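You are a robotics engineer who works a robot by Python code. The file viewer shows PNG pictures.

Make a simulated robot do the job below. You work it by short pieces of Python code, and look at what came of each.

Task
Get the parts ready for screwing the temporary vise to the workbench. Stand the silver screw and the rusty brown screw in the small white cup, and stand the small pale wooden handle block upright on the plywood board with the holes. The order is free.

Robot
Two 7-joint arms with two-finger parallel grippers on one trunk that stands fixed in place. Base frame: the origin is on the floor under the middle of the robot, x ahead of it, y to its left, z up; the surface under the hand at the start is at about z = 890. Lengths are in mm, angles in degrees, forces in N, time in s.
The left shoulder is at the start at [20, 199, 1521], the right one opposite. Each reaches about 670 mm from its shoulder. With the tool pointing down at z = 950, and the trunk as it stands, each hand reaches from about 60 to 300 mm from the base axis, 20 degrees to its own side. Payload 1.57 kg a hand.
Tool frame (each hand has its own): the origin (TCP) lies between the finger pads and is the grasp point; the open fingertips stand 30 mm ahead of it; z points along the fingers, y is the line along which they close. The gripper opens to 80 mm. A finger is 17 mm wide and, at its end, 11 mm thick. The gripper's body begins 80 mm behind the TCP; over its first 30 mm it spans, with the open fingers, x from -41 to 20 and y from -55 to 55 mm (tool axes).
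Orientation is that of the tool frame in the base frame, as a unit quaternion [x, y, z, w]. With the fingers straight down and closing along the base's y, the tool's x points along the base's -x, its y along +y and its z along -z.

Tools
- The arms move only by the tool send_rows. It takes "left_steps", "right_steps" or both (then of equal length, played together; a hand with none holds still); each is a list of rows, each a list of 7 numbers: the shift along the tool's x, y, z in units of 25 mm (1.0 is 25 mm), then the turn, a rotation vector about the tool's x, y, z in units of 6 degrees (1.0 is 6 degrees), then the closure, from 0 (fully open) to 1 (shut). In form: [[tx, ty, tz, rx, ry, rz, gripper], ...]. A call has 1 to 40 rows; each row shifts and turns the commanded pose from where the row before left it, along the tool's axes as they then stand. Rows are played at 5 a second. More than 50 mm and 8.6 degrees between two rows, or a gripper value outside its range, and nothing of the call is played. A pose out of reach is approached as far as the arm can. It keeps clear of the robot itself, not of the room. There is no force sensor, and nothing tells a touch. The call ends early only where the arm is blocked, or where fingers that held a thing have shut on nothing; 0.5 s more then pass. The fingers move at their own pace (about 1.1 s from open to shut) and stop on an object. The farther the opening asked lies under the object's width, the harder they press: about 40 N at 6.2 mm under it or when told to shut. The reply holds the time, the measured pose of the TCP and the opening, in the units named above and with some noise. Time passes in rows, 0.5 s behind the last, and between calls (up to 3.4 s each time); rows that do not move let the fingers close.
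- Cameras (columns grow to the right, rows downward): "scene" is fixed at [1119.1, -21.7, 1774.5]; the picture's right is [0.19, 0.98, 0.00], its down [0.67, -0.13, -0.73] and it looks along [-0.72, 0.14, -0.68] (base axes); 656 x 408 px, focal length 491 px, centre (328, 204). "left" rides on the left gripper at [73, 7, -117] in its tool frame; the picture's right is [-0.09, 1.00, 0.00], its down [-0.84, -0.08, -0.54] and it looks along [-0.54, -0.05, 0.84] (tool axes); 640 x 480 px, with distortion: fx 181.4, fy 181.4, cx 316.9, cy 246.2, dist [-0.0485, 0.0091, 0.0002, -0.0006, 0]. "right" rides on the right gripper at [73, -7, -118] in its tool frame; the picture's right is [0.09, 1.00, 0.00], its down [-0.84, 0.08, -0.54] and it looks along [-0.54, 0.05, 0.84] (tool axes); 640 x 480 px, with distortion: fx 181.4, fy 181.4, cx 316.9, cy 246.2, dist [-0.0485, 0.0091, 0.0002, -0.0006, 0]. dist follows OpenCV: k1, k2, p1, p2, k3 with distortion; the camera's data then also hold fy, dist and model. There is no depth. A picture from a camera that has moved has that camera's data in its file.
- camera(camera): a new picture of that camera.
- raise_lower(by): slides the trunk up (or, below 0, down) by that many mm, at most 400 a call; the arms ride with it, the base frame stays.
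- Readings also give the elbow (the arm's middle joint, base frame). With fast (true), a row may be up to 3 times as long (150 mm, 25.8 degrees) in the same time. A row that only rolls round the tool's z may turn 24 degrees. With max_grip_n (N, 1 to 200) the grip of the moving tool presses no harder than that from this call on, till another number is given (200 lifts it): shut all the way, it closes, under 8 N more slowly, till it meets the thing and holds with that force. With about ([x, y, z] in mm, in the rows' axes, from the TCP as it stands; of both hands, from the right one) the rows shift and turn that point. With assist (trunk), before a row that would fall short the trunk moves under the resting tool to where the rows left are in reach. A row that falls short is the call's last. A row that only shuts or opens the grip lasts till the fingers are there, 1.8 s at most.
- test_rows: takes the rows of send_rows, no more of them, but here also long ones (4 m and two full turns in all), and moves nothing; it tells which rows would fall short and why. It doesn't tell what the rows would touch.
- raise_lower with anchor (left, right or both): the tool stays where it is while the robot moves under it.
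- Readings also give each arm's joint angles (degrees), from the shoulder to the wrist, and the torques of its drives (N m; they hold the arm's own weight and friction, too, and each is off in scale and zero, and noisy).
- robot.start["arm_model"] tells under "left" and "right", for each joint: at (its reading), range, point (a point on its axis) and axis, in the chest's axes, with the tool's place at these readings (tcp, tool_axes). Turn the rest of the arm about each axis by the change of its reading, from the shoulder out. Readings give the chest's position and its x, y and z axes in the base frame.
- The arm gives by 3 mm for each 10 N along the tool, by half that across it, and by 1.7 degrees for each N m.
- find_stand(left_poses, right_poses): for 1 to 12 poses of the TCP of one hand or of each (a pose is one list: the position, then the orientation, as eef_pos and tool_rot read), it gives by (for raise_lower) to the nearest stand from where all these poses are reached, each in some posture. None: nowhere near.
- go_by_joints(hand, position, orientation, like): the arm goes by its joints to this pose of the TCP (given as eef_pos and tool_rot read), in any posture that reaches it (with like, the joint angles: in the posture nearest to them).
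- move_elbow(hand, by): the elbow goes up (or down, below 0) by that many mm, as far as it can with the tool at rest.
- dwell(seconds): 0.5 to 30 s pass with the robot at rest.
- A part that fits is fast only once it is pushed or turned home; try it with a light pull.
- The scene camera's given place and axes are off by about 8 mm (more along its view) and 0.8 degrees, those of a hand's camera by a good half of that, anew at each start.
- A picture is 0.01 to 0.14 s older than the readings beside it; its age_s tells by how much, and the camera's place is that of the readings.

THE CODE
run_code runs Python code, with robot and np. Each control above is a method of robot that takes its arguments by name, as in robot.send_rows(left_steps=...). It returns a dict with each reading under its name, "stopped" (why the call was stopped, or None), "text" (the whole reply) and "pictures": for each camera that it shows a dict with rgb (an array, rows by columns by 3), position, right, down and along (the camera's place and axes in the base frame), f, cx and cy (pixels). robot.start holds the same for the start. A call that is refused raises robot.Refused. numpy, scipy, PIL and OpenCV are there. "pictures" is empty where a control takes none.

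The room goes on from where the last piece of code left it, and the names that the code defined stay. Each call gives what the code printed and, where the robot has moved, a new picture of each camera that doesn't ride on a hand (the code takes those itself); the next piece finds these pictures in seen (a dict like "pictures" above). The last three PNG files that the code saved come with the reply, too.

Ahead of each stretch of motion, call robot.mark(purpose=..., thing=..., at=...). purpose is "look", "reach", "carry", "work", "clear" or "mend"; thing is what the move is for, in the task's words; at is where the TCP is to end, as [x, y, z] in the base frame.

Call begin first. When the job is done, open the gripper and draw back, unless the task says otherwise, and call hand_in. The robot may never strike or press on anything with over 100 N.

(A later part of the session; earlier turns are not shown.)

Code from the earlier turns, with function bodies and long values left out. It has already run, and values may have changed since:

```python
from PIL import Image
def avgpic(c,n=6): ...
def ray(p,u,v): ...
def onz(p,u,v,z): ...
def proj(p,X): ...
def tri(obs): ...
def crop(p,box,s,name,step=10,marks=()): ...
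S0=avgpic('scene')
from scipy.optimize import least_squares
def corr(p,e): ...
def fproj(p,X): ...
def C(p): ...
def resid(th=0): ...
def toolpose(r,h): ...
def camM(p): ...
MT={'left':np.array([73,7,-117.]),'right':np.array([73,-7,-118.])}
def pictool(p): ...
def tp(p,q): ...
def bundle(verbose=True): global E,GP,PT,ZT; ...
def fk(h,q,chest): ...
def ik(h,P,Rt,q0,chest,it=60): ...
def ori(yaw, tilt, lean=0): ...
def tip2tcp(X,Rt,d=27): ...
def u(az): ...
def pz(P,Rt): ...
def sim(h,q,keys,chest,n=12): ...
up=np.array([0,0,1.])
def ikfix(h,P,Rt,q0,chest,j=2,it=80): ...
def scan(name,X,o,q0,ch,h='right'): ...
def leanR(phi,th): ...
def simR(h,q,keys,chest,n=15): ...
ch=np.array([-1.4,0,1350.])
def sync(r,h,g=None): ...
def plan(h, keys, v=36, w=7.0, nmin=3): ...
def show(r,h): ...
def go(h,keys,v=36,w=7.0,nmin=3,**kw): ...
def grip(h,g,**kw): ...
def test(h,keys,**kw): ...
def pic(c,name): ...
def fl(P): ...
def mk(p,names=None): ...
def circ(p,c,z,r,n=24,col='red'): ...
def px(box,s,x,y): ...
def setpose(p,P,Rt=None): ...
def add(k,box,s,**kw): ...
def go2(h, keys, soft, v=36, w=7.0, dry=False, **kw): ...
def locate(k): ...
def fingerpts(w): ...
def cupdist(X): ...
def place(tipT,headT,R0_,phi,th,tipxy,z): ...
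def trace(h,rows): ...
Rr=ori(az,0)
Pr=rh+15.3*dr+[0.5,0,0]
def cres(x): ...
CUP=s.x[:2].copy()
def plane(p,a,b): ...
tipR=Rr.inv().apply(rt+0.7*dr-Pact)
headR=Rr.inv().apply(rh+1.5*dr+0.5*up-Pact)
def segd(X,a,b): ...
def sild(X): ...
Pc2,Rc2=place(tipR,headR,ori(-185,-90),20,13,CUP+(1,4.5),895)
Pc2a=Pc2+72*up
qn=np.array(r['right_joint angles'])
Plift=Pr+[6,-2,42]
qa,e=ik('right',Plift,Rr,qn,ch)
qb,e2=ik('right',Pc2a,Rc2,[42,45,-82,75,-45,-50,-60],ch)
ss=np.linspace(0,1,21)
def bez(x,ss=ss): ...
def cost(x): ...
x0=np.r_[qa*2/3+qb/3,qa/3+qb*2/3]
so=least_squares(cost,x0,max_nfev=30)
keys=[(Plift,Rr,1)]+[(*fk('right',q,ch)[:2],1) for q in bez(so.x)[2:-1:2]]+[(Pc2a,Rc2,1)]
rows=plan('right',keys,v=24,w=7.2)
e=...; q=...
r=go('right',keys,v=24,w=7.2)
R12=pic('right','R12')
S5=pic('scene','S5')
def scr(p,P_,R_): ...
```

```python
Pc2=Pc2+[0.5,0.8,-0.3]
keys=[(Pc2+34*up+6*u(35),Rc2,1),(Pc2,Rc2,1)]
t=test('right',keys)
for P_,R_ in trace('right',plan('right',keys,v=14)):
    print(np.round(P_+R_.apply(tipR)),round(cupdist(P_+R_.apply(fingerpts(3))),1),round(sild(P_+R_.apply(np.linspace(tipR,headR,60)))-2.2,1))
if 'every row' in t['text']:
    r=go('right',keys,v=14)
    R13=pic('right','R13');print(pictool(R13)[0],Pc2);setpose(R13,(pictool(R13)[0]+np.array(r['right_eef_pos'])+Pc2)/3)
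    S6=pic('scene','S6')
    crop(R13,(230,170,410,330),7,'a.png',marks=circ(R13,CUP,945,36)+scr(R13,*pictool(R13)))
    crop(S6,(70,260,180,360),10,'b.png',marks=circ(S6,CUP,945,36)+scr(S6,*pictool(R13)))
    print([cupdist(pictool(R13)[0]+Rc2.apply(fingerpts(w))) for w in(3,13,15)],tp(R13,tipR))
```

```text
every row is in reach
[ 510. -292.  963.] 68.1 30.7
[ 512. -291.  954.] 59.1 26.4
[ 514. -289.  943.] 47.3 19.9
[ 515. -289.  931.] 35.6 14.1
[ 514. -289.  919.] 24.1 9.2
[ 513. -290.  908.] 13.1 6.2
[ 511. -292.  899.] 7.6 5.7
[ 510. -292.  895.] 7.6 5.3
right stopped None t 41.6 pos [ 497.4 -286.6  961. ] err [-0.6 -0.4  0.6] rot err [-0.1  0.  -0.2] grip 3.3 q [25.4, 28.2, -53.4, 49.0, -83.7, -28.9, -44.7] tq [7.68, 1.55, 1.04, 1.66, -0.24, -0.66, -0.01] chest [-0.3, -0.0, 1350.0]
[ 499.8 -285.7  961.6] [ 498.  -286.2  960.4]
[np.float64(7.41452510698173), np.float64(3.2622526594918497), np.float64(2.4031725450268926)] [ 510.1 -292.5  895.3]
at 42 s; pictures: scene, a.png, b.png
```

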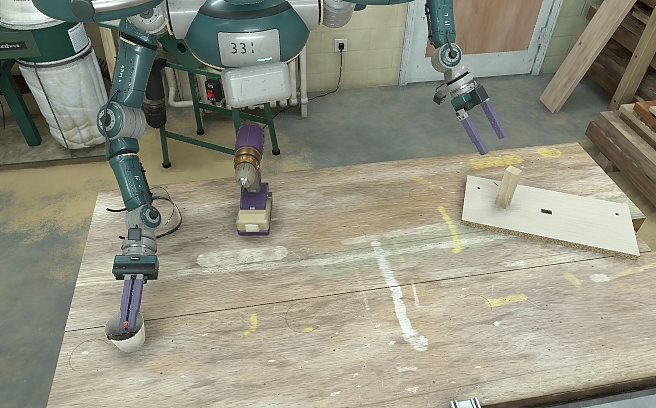

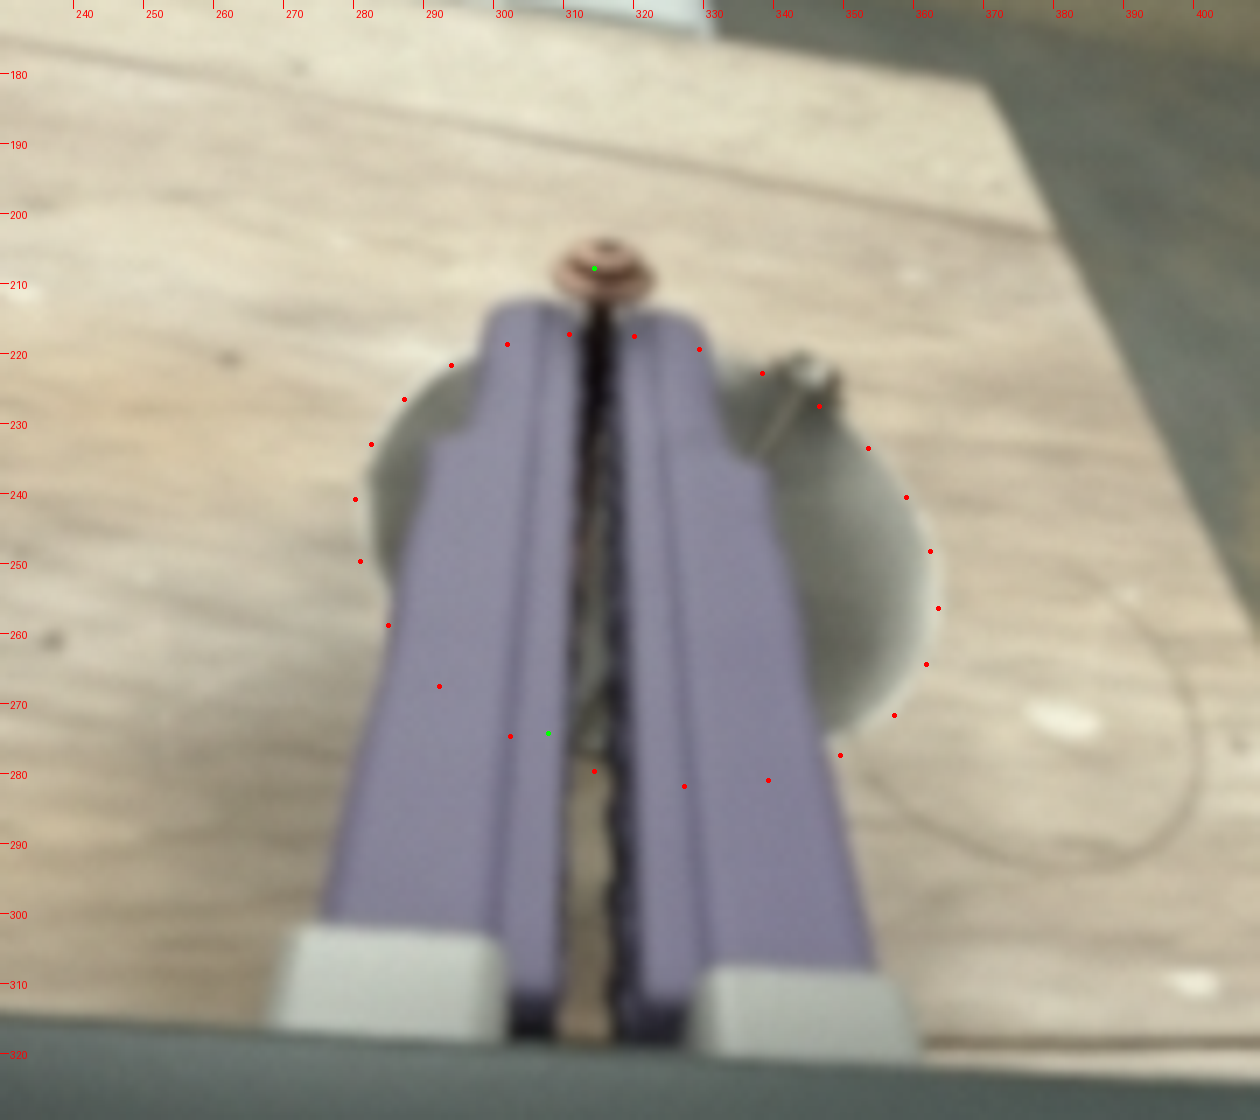

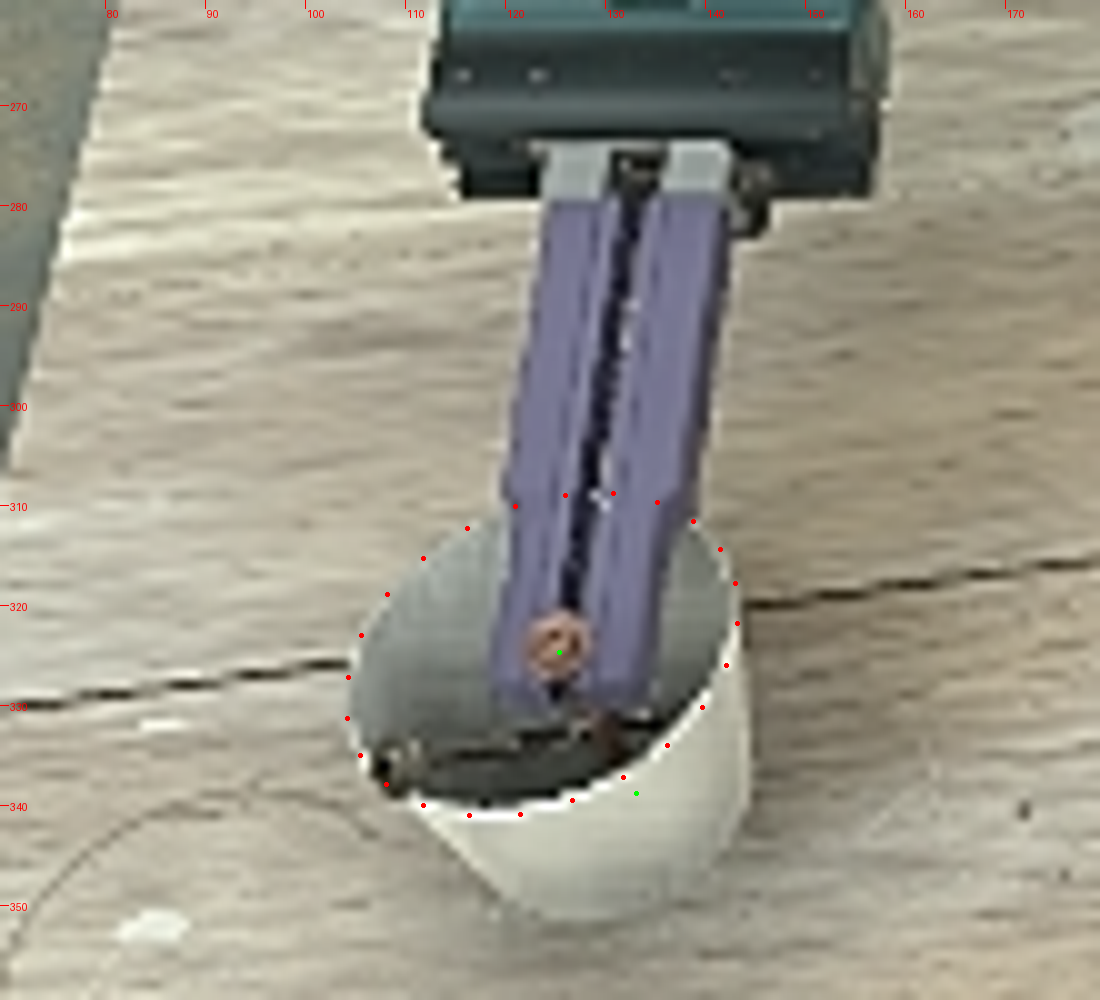

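```python
Pend=Pc2+np.array([-105,5,85.])
robot.mark(purpose='clear',thing='rusty brown screw',at=fl(Pend))
r=grip('right',0.82)
R14=pic('right','R14');S7=pic('scene','S7')
crop(R14,(230,170,410,330),7,'a.png')
crop(S7,(70,280,180,360),10,'b.png',marks=circ(S7,CUP,945,36))
```

```text
right stopped None t 42.4 pos [ 497.6 -286.5  961.1] err [-0.4 -0.3  0.7] rot err [-0.3  0.   0. ] grip 14.4 q [25.5, 28.2, -53.3, 49.1, -83.6, -28.8, -44.9] tq [7.23, 1.93, 0.89, 1.73, -0.33, -0.72, 0.02] chest [-0.3, -0.0, 1350.0]
at 42 s; pictures: scene, a.png, b.png
```

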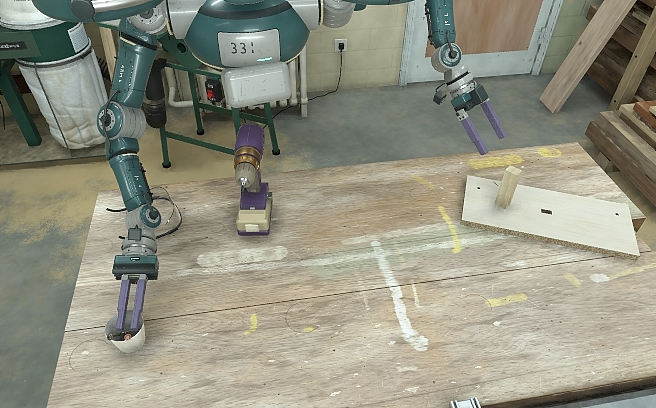

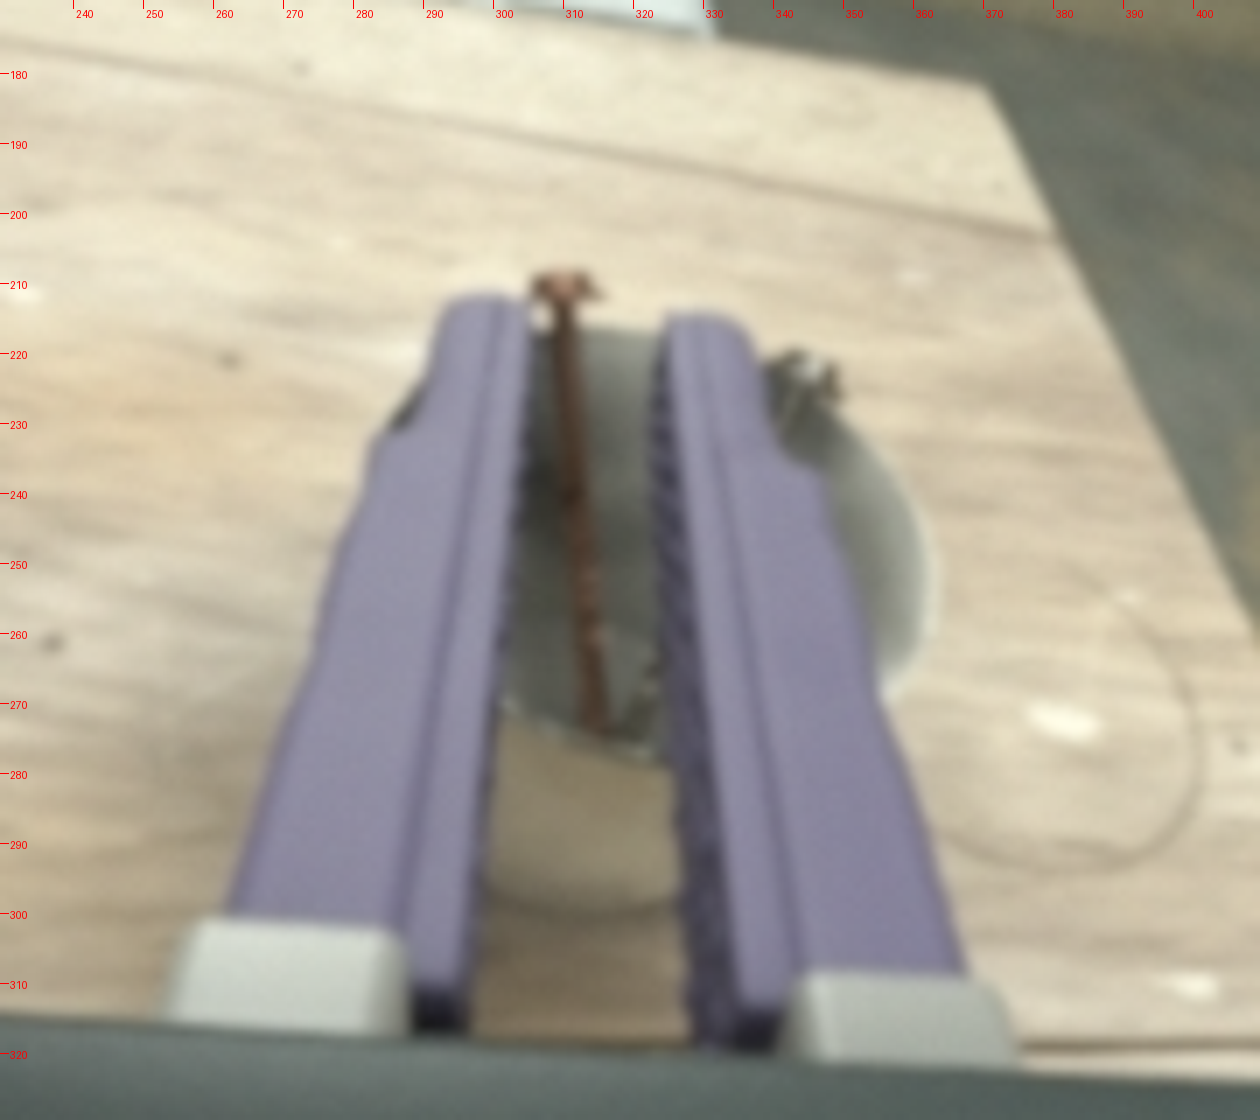

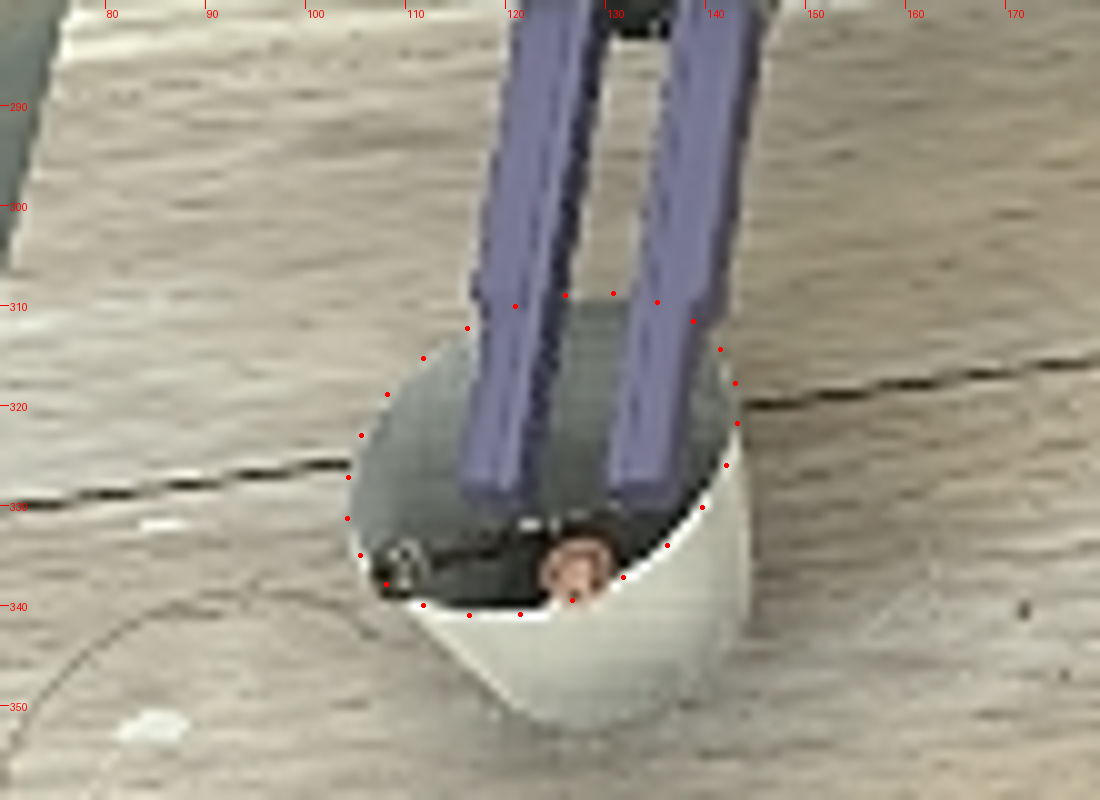

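```python
keys=[(Pc2+[-22,1,26],Rc2,0.82),(Pend,Rc2,0.0)]
t=test('right',keys)
r=go('right',keys,v=28)
R15=pic('right','R15');S8=pic('scene','S8');L6=pic('left','L6')
crop(R15,(230,150,410,310),6,'a.png')
A_=Image.fromarray(S0['rgb']).crop((70,110,656,370)).resize((1758,780),Image.BICUBIC);B_=Image.fromarray(S8['rgb']).crop((70,110,656,370)).resize((1758,780),Image.BICUBIC)
im=Image.new('RGB',(1758,1560));im.paste(A_,(0,0));im.paste(B_,(0,780));im.save('b.png')
crop(L6,(160,100,480,340),3,'c.png')
```

```text
every row is in reach
right stopped None t 44.3 pos [ 391.2 -281.  1045.5] err [-1.8  0.2  0.1] rot err [-0.2  0.3 -0.2] grip 79.7 q [-0.8, 55.6, -44.4, 109.4, -50.4, -47.9, -80.4] tq [3.85, 2.79, 1.87, 1.87, -0.63, -0.18, 0.1] chest [-0.3, -0.0, 1350.0]
at 44 s; pictures: scene, a.png, b.png, c.png
```

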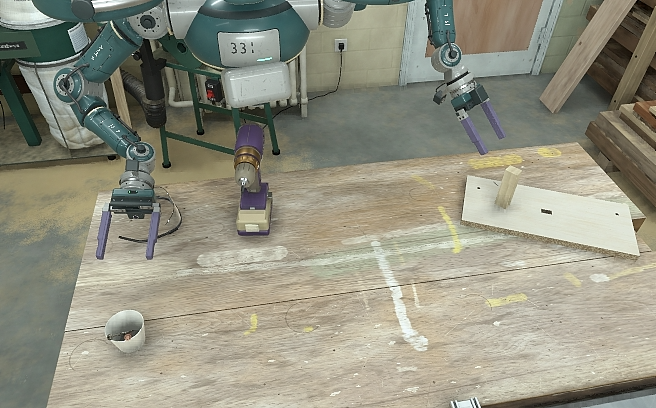

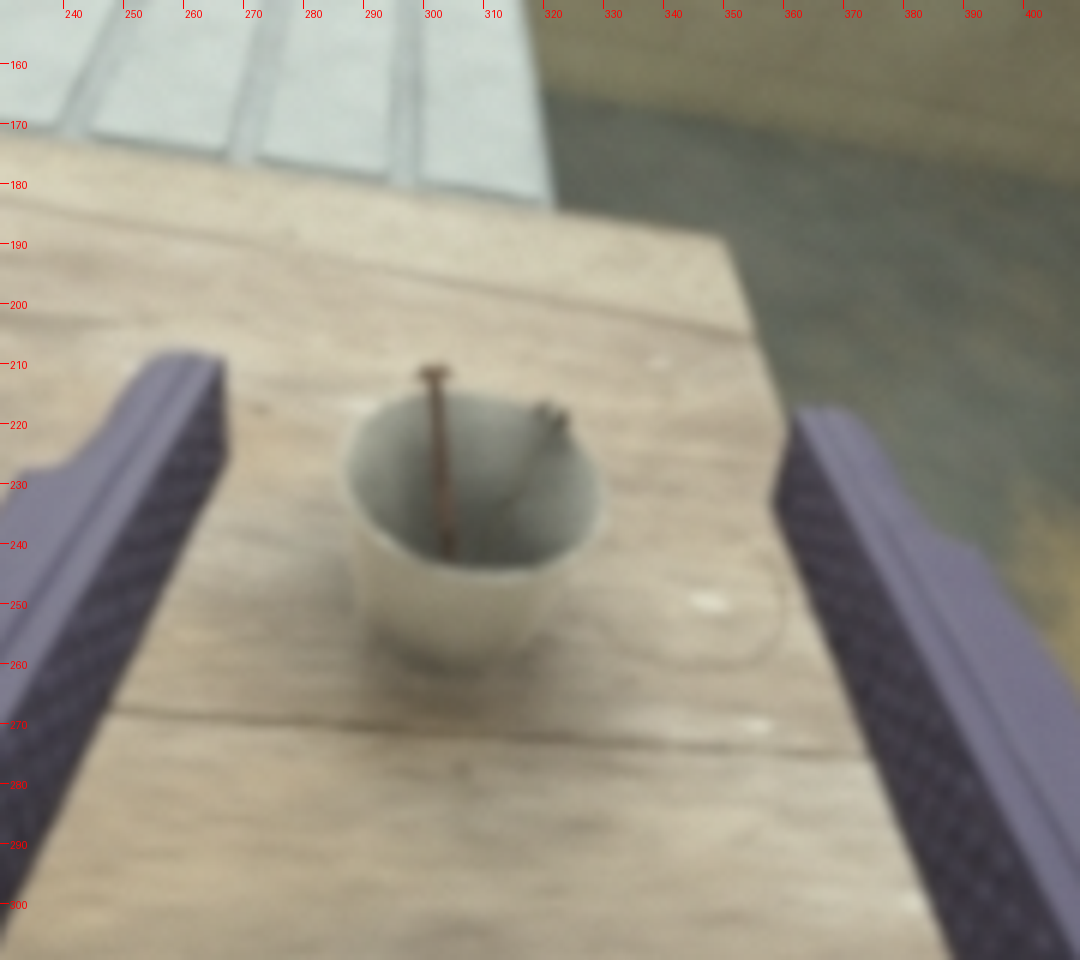

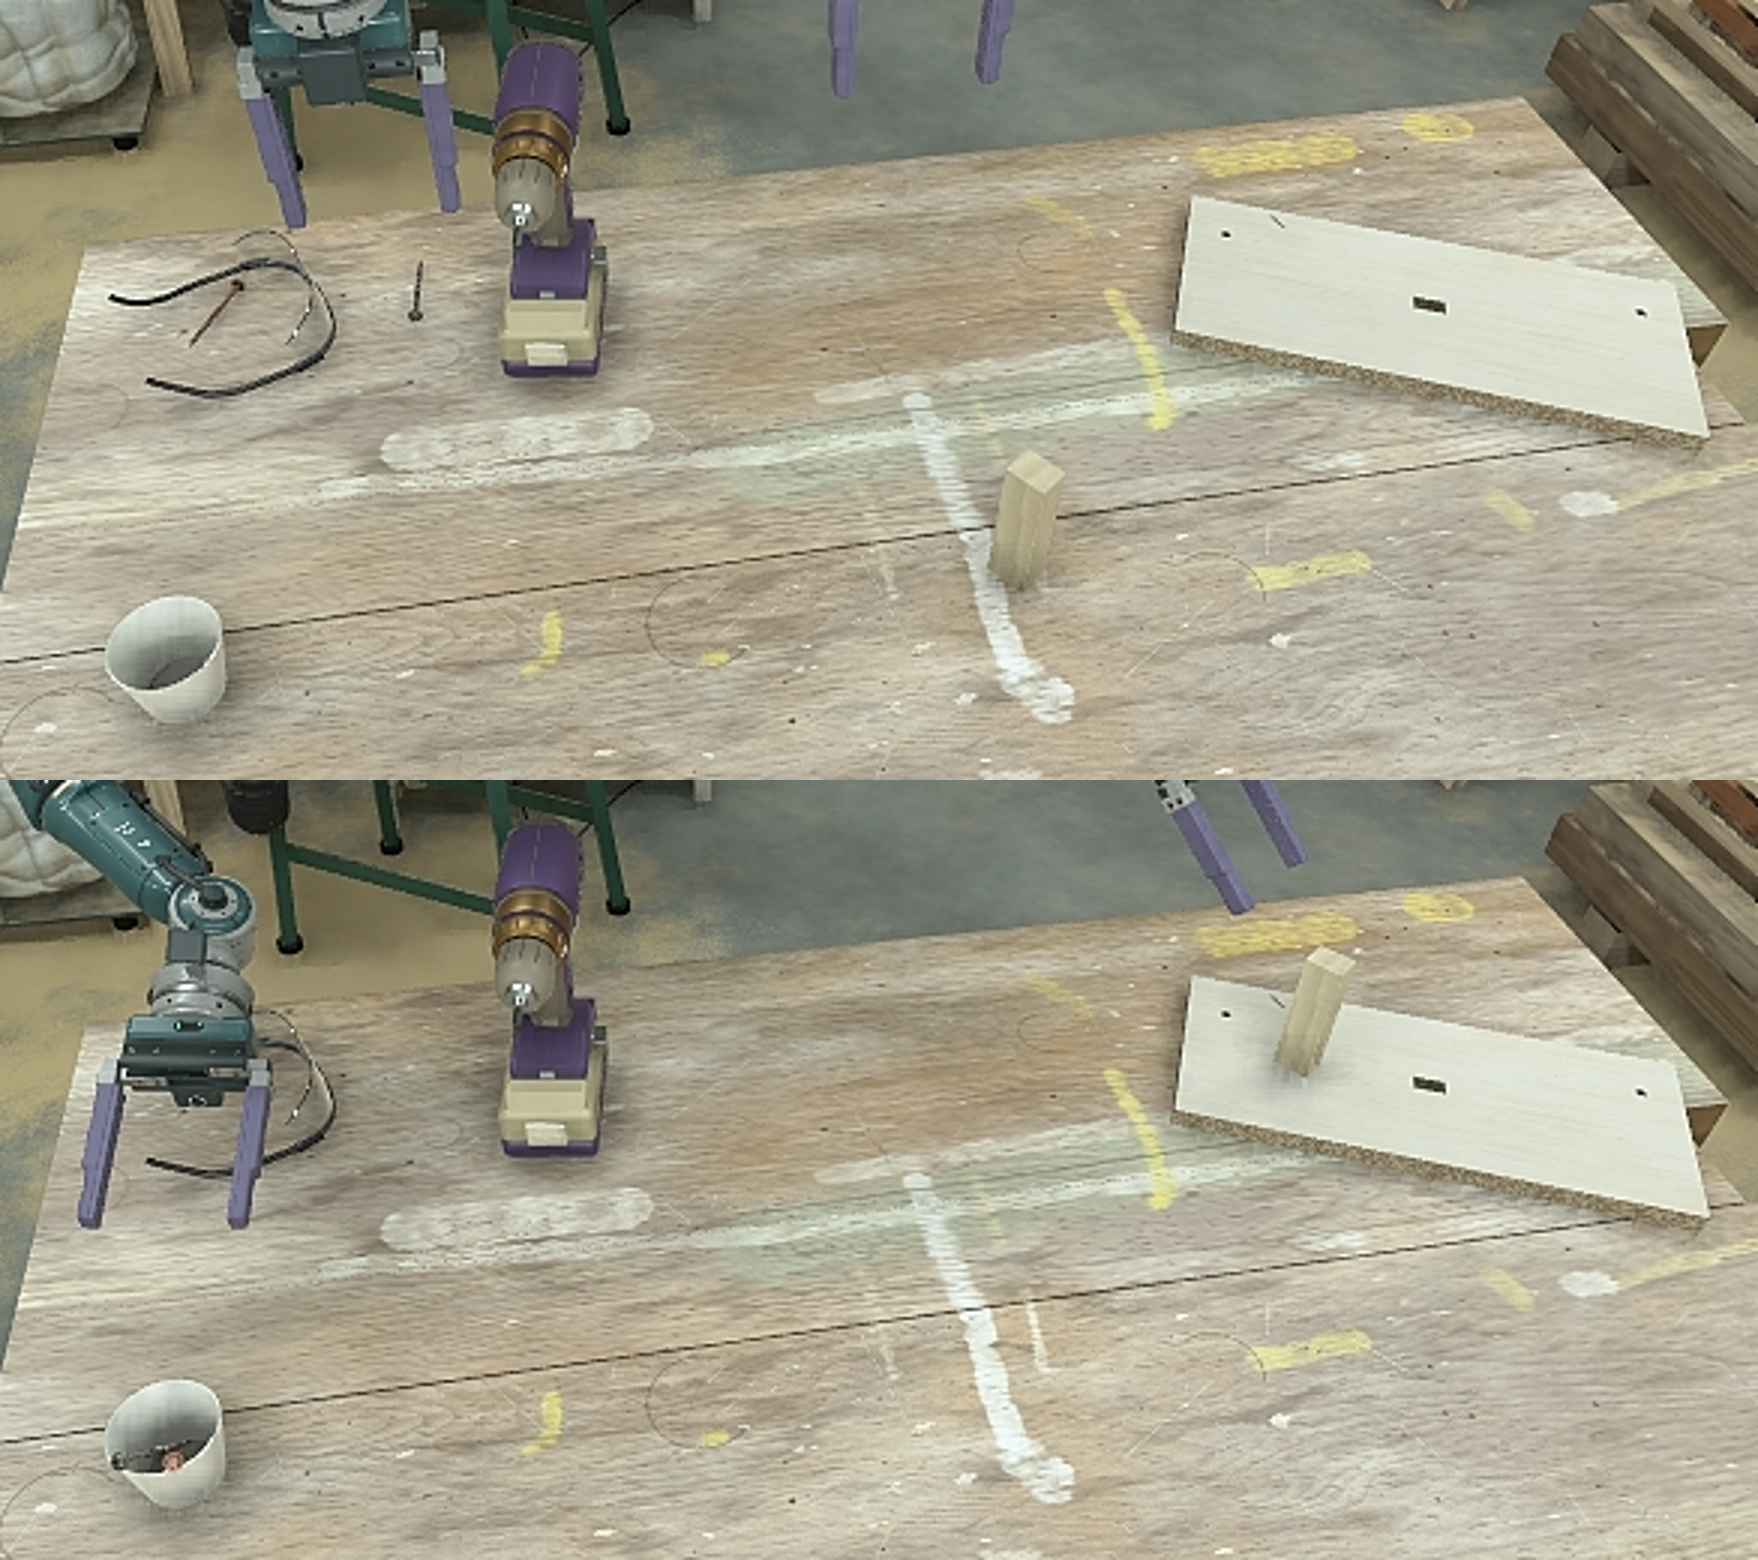

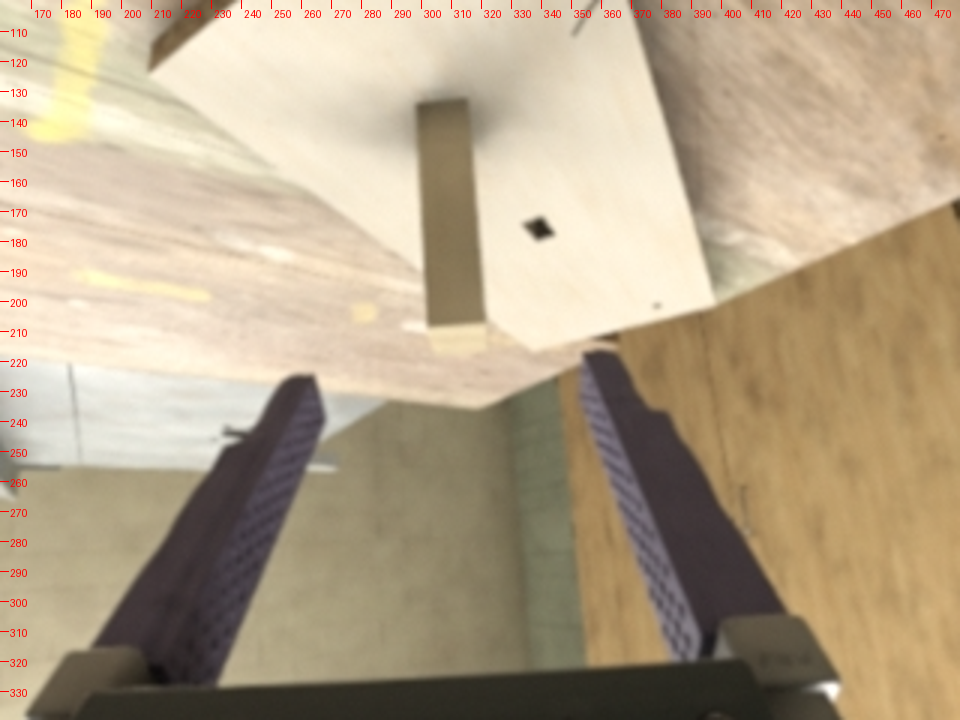

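Request:
hand_in()

```text
Handed in.
```

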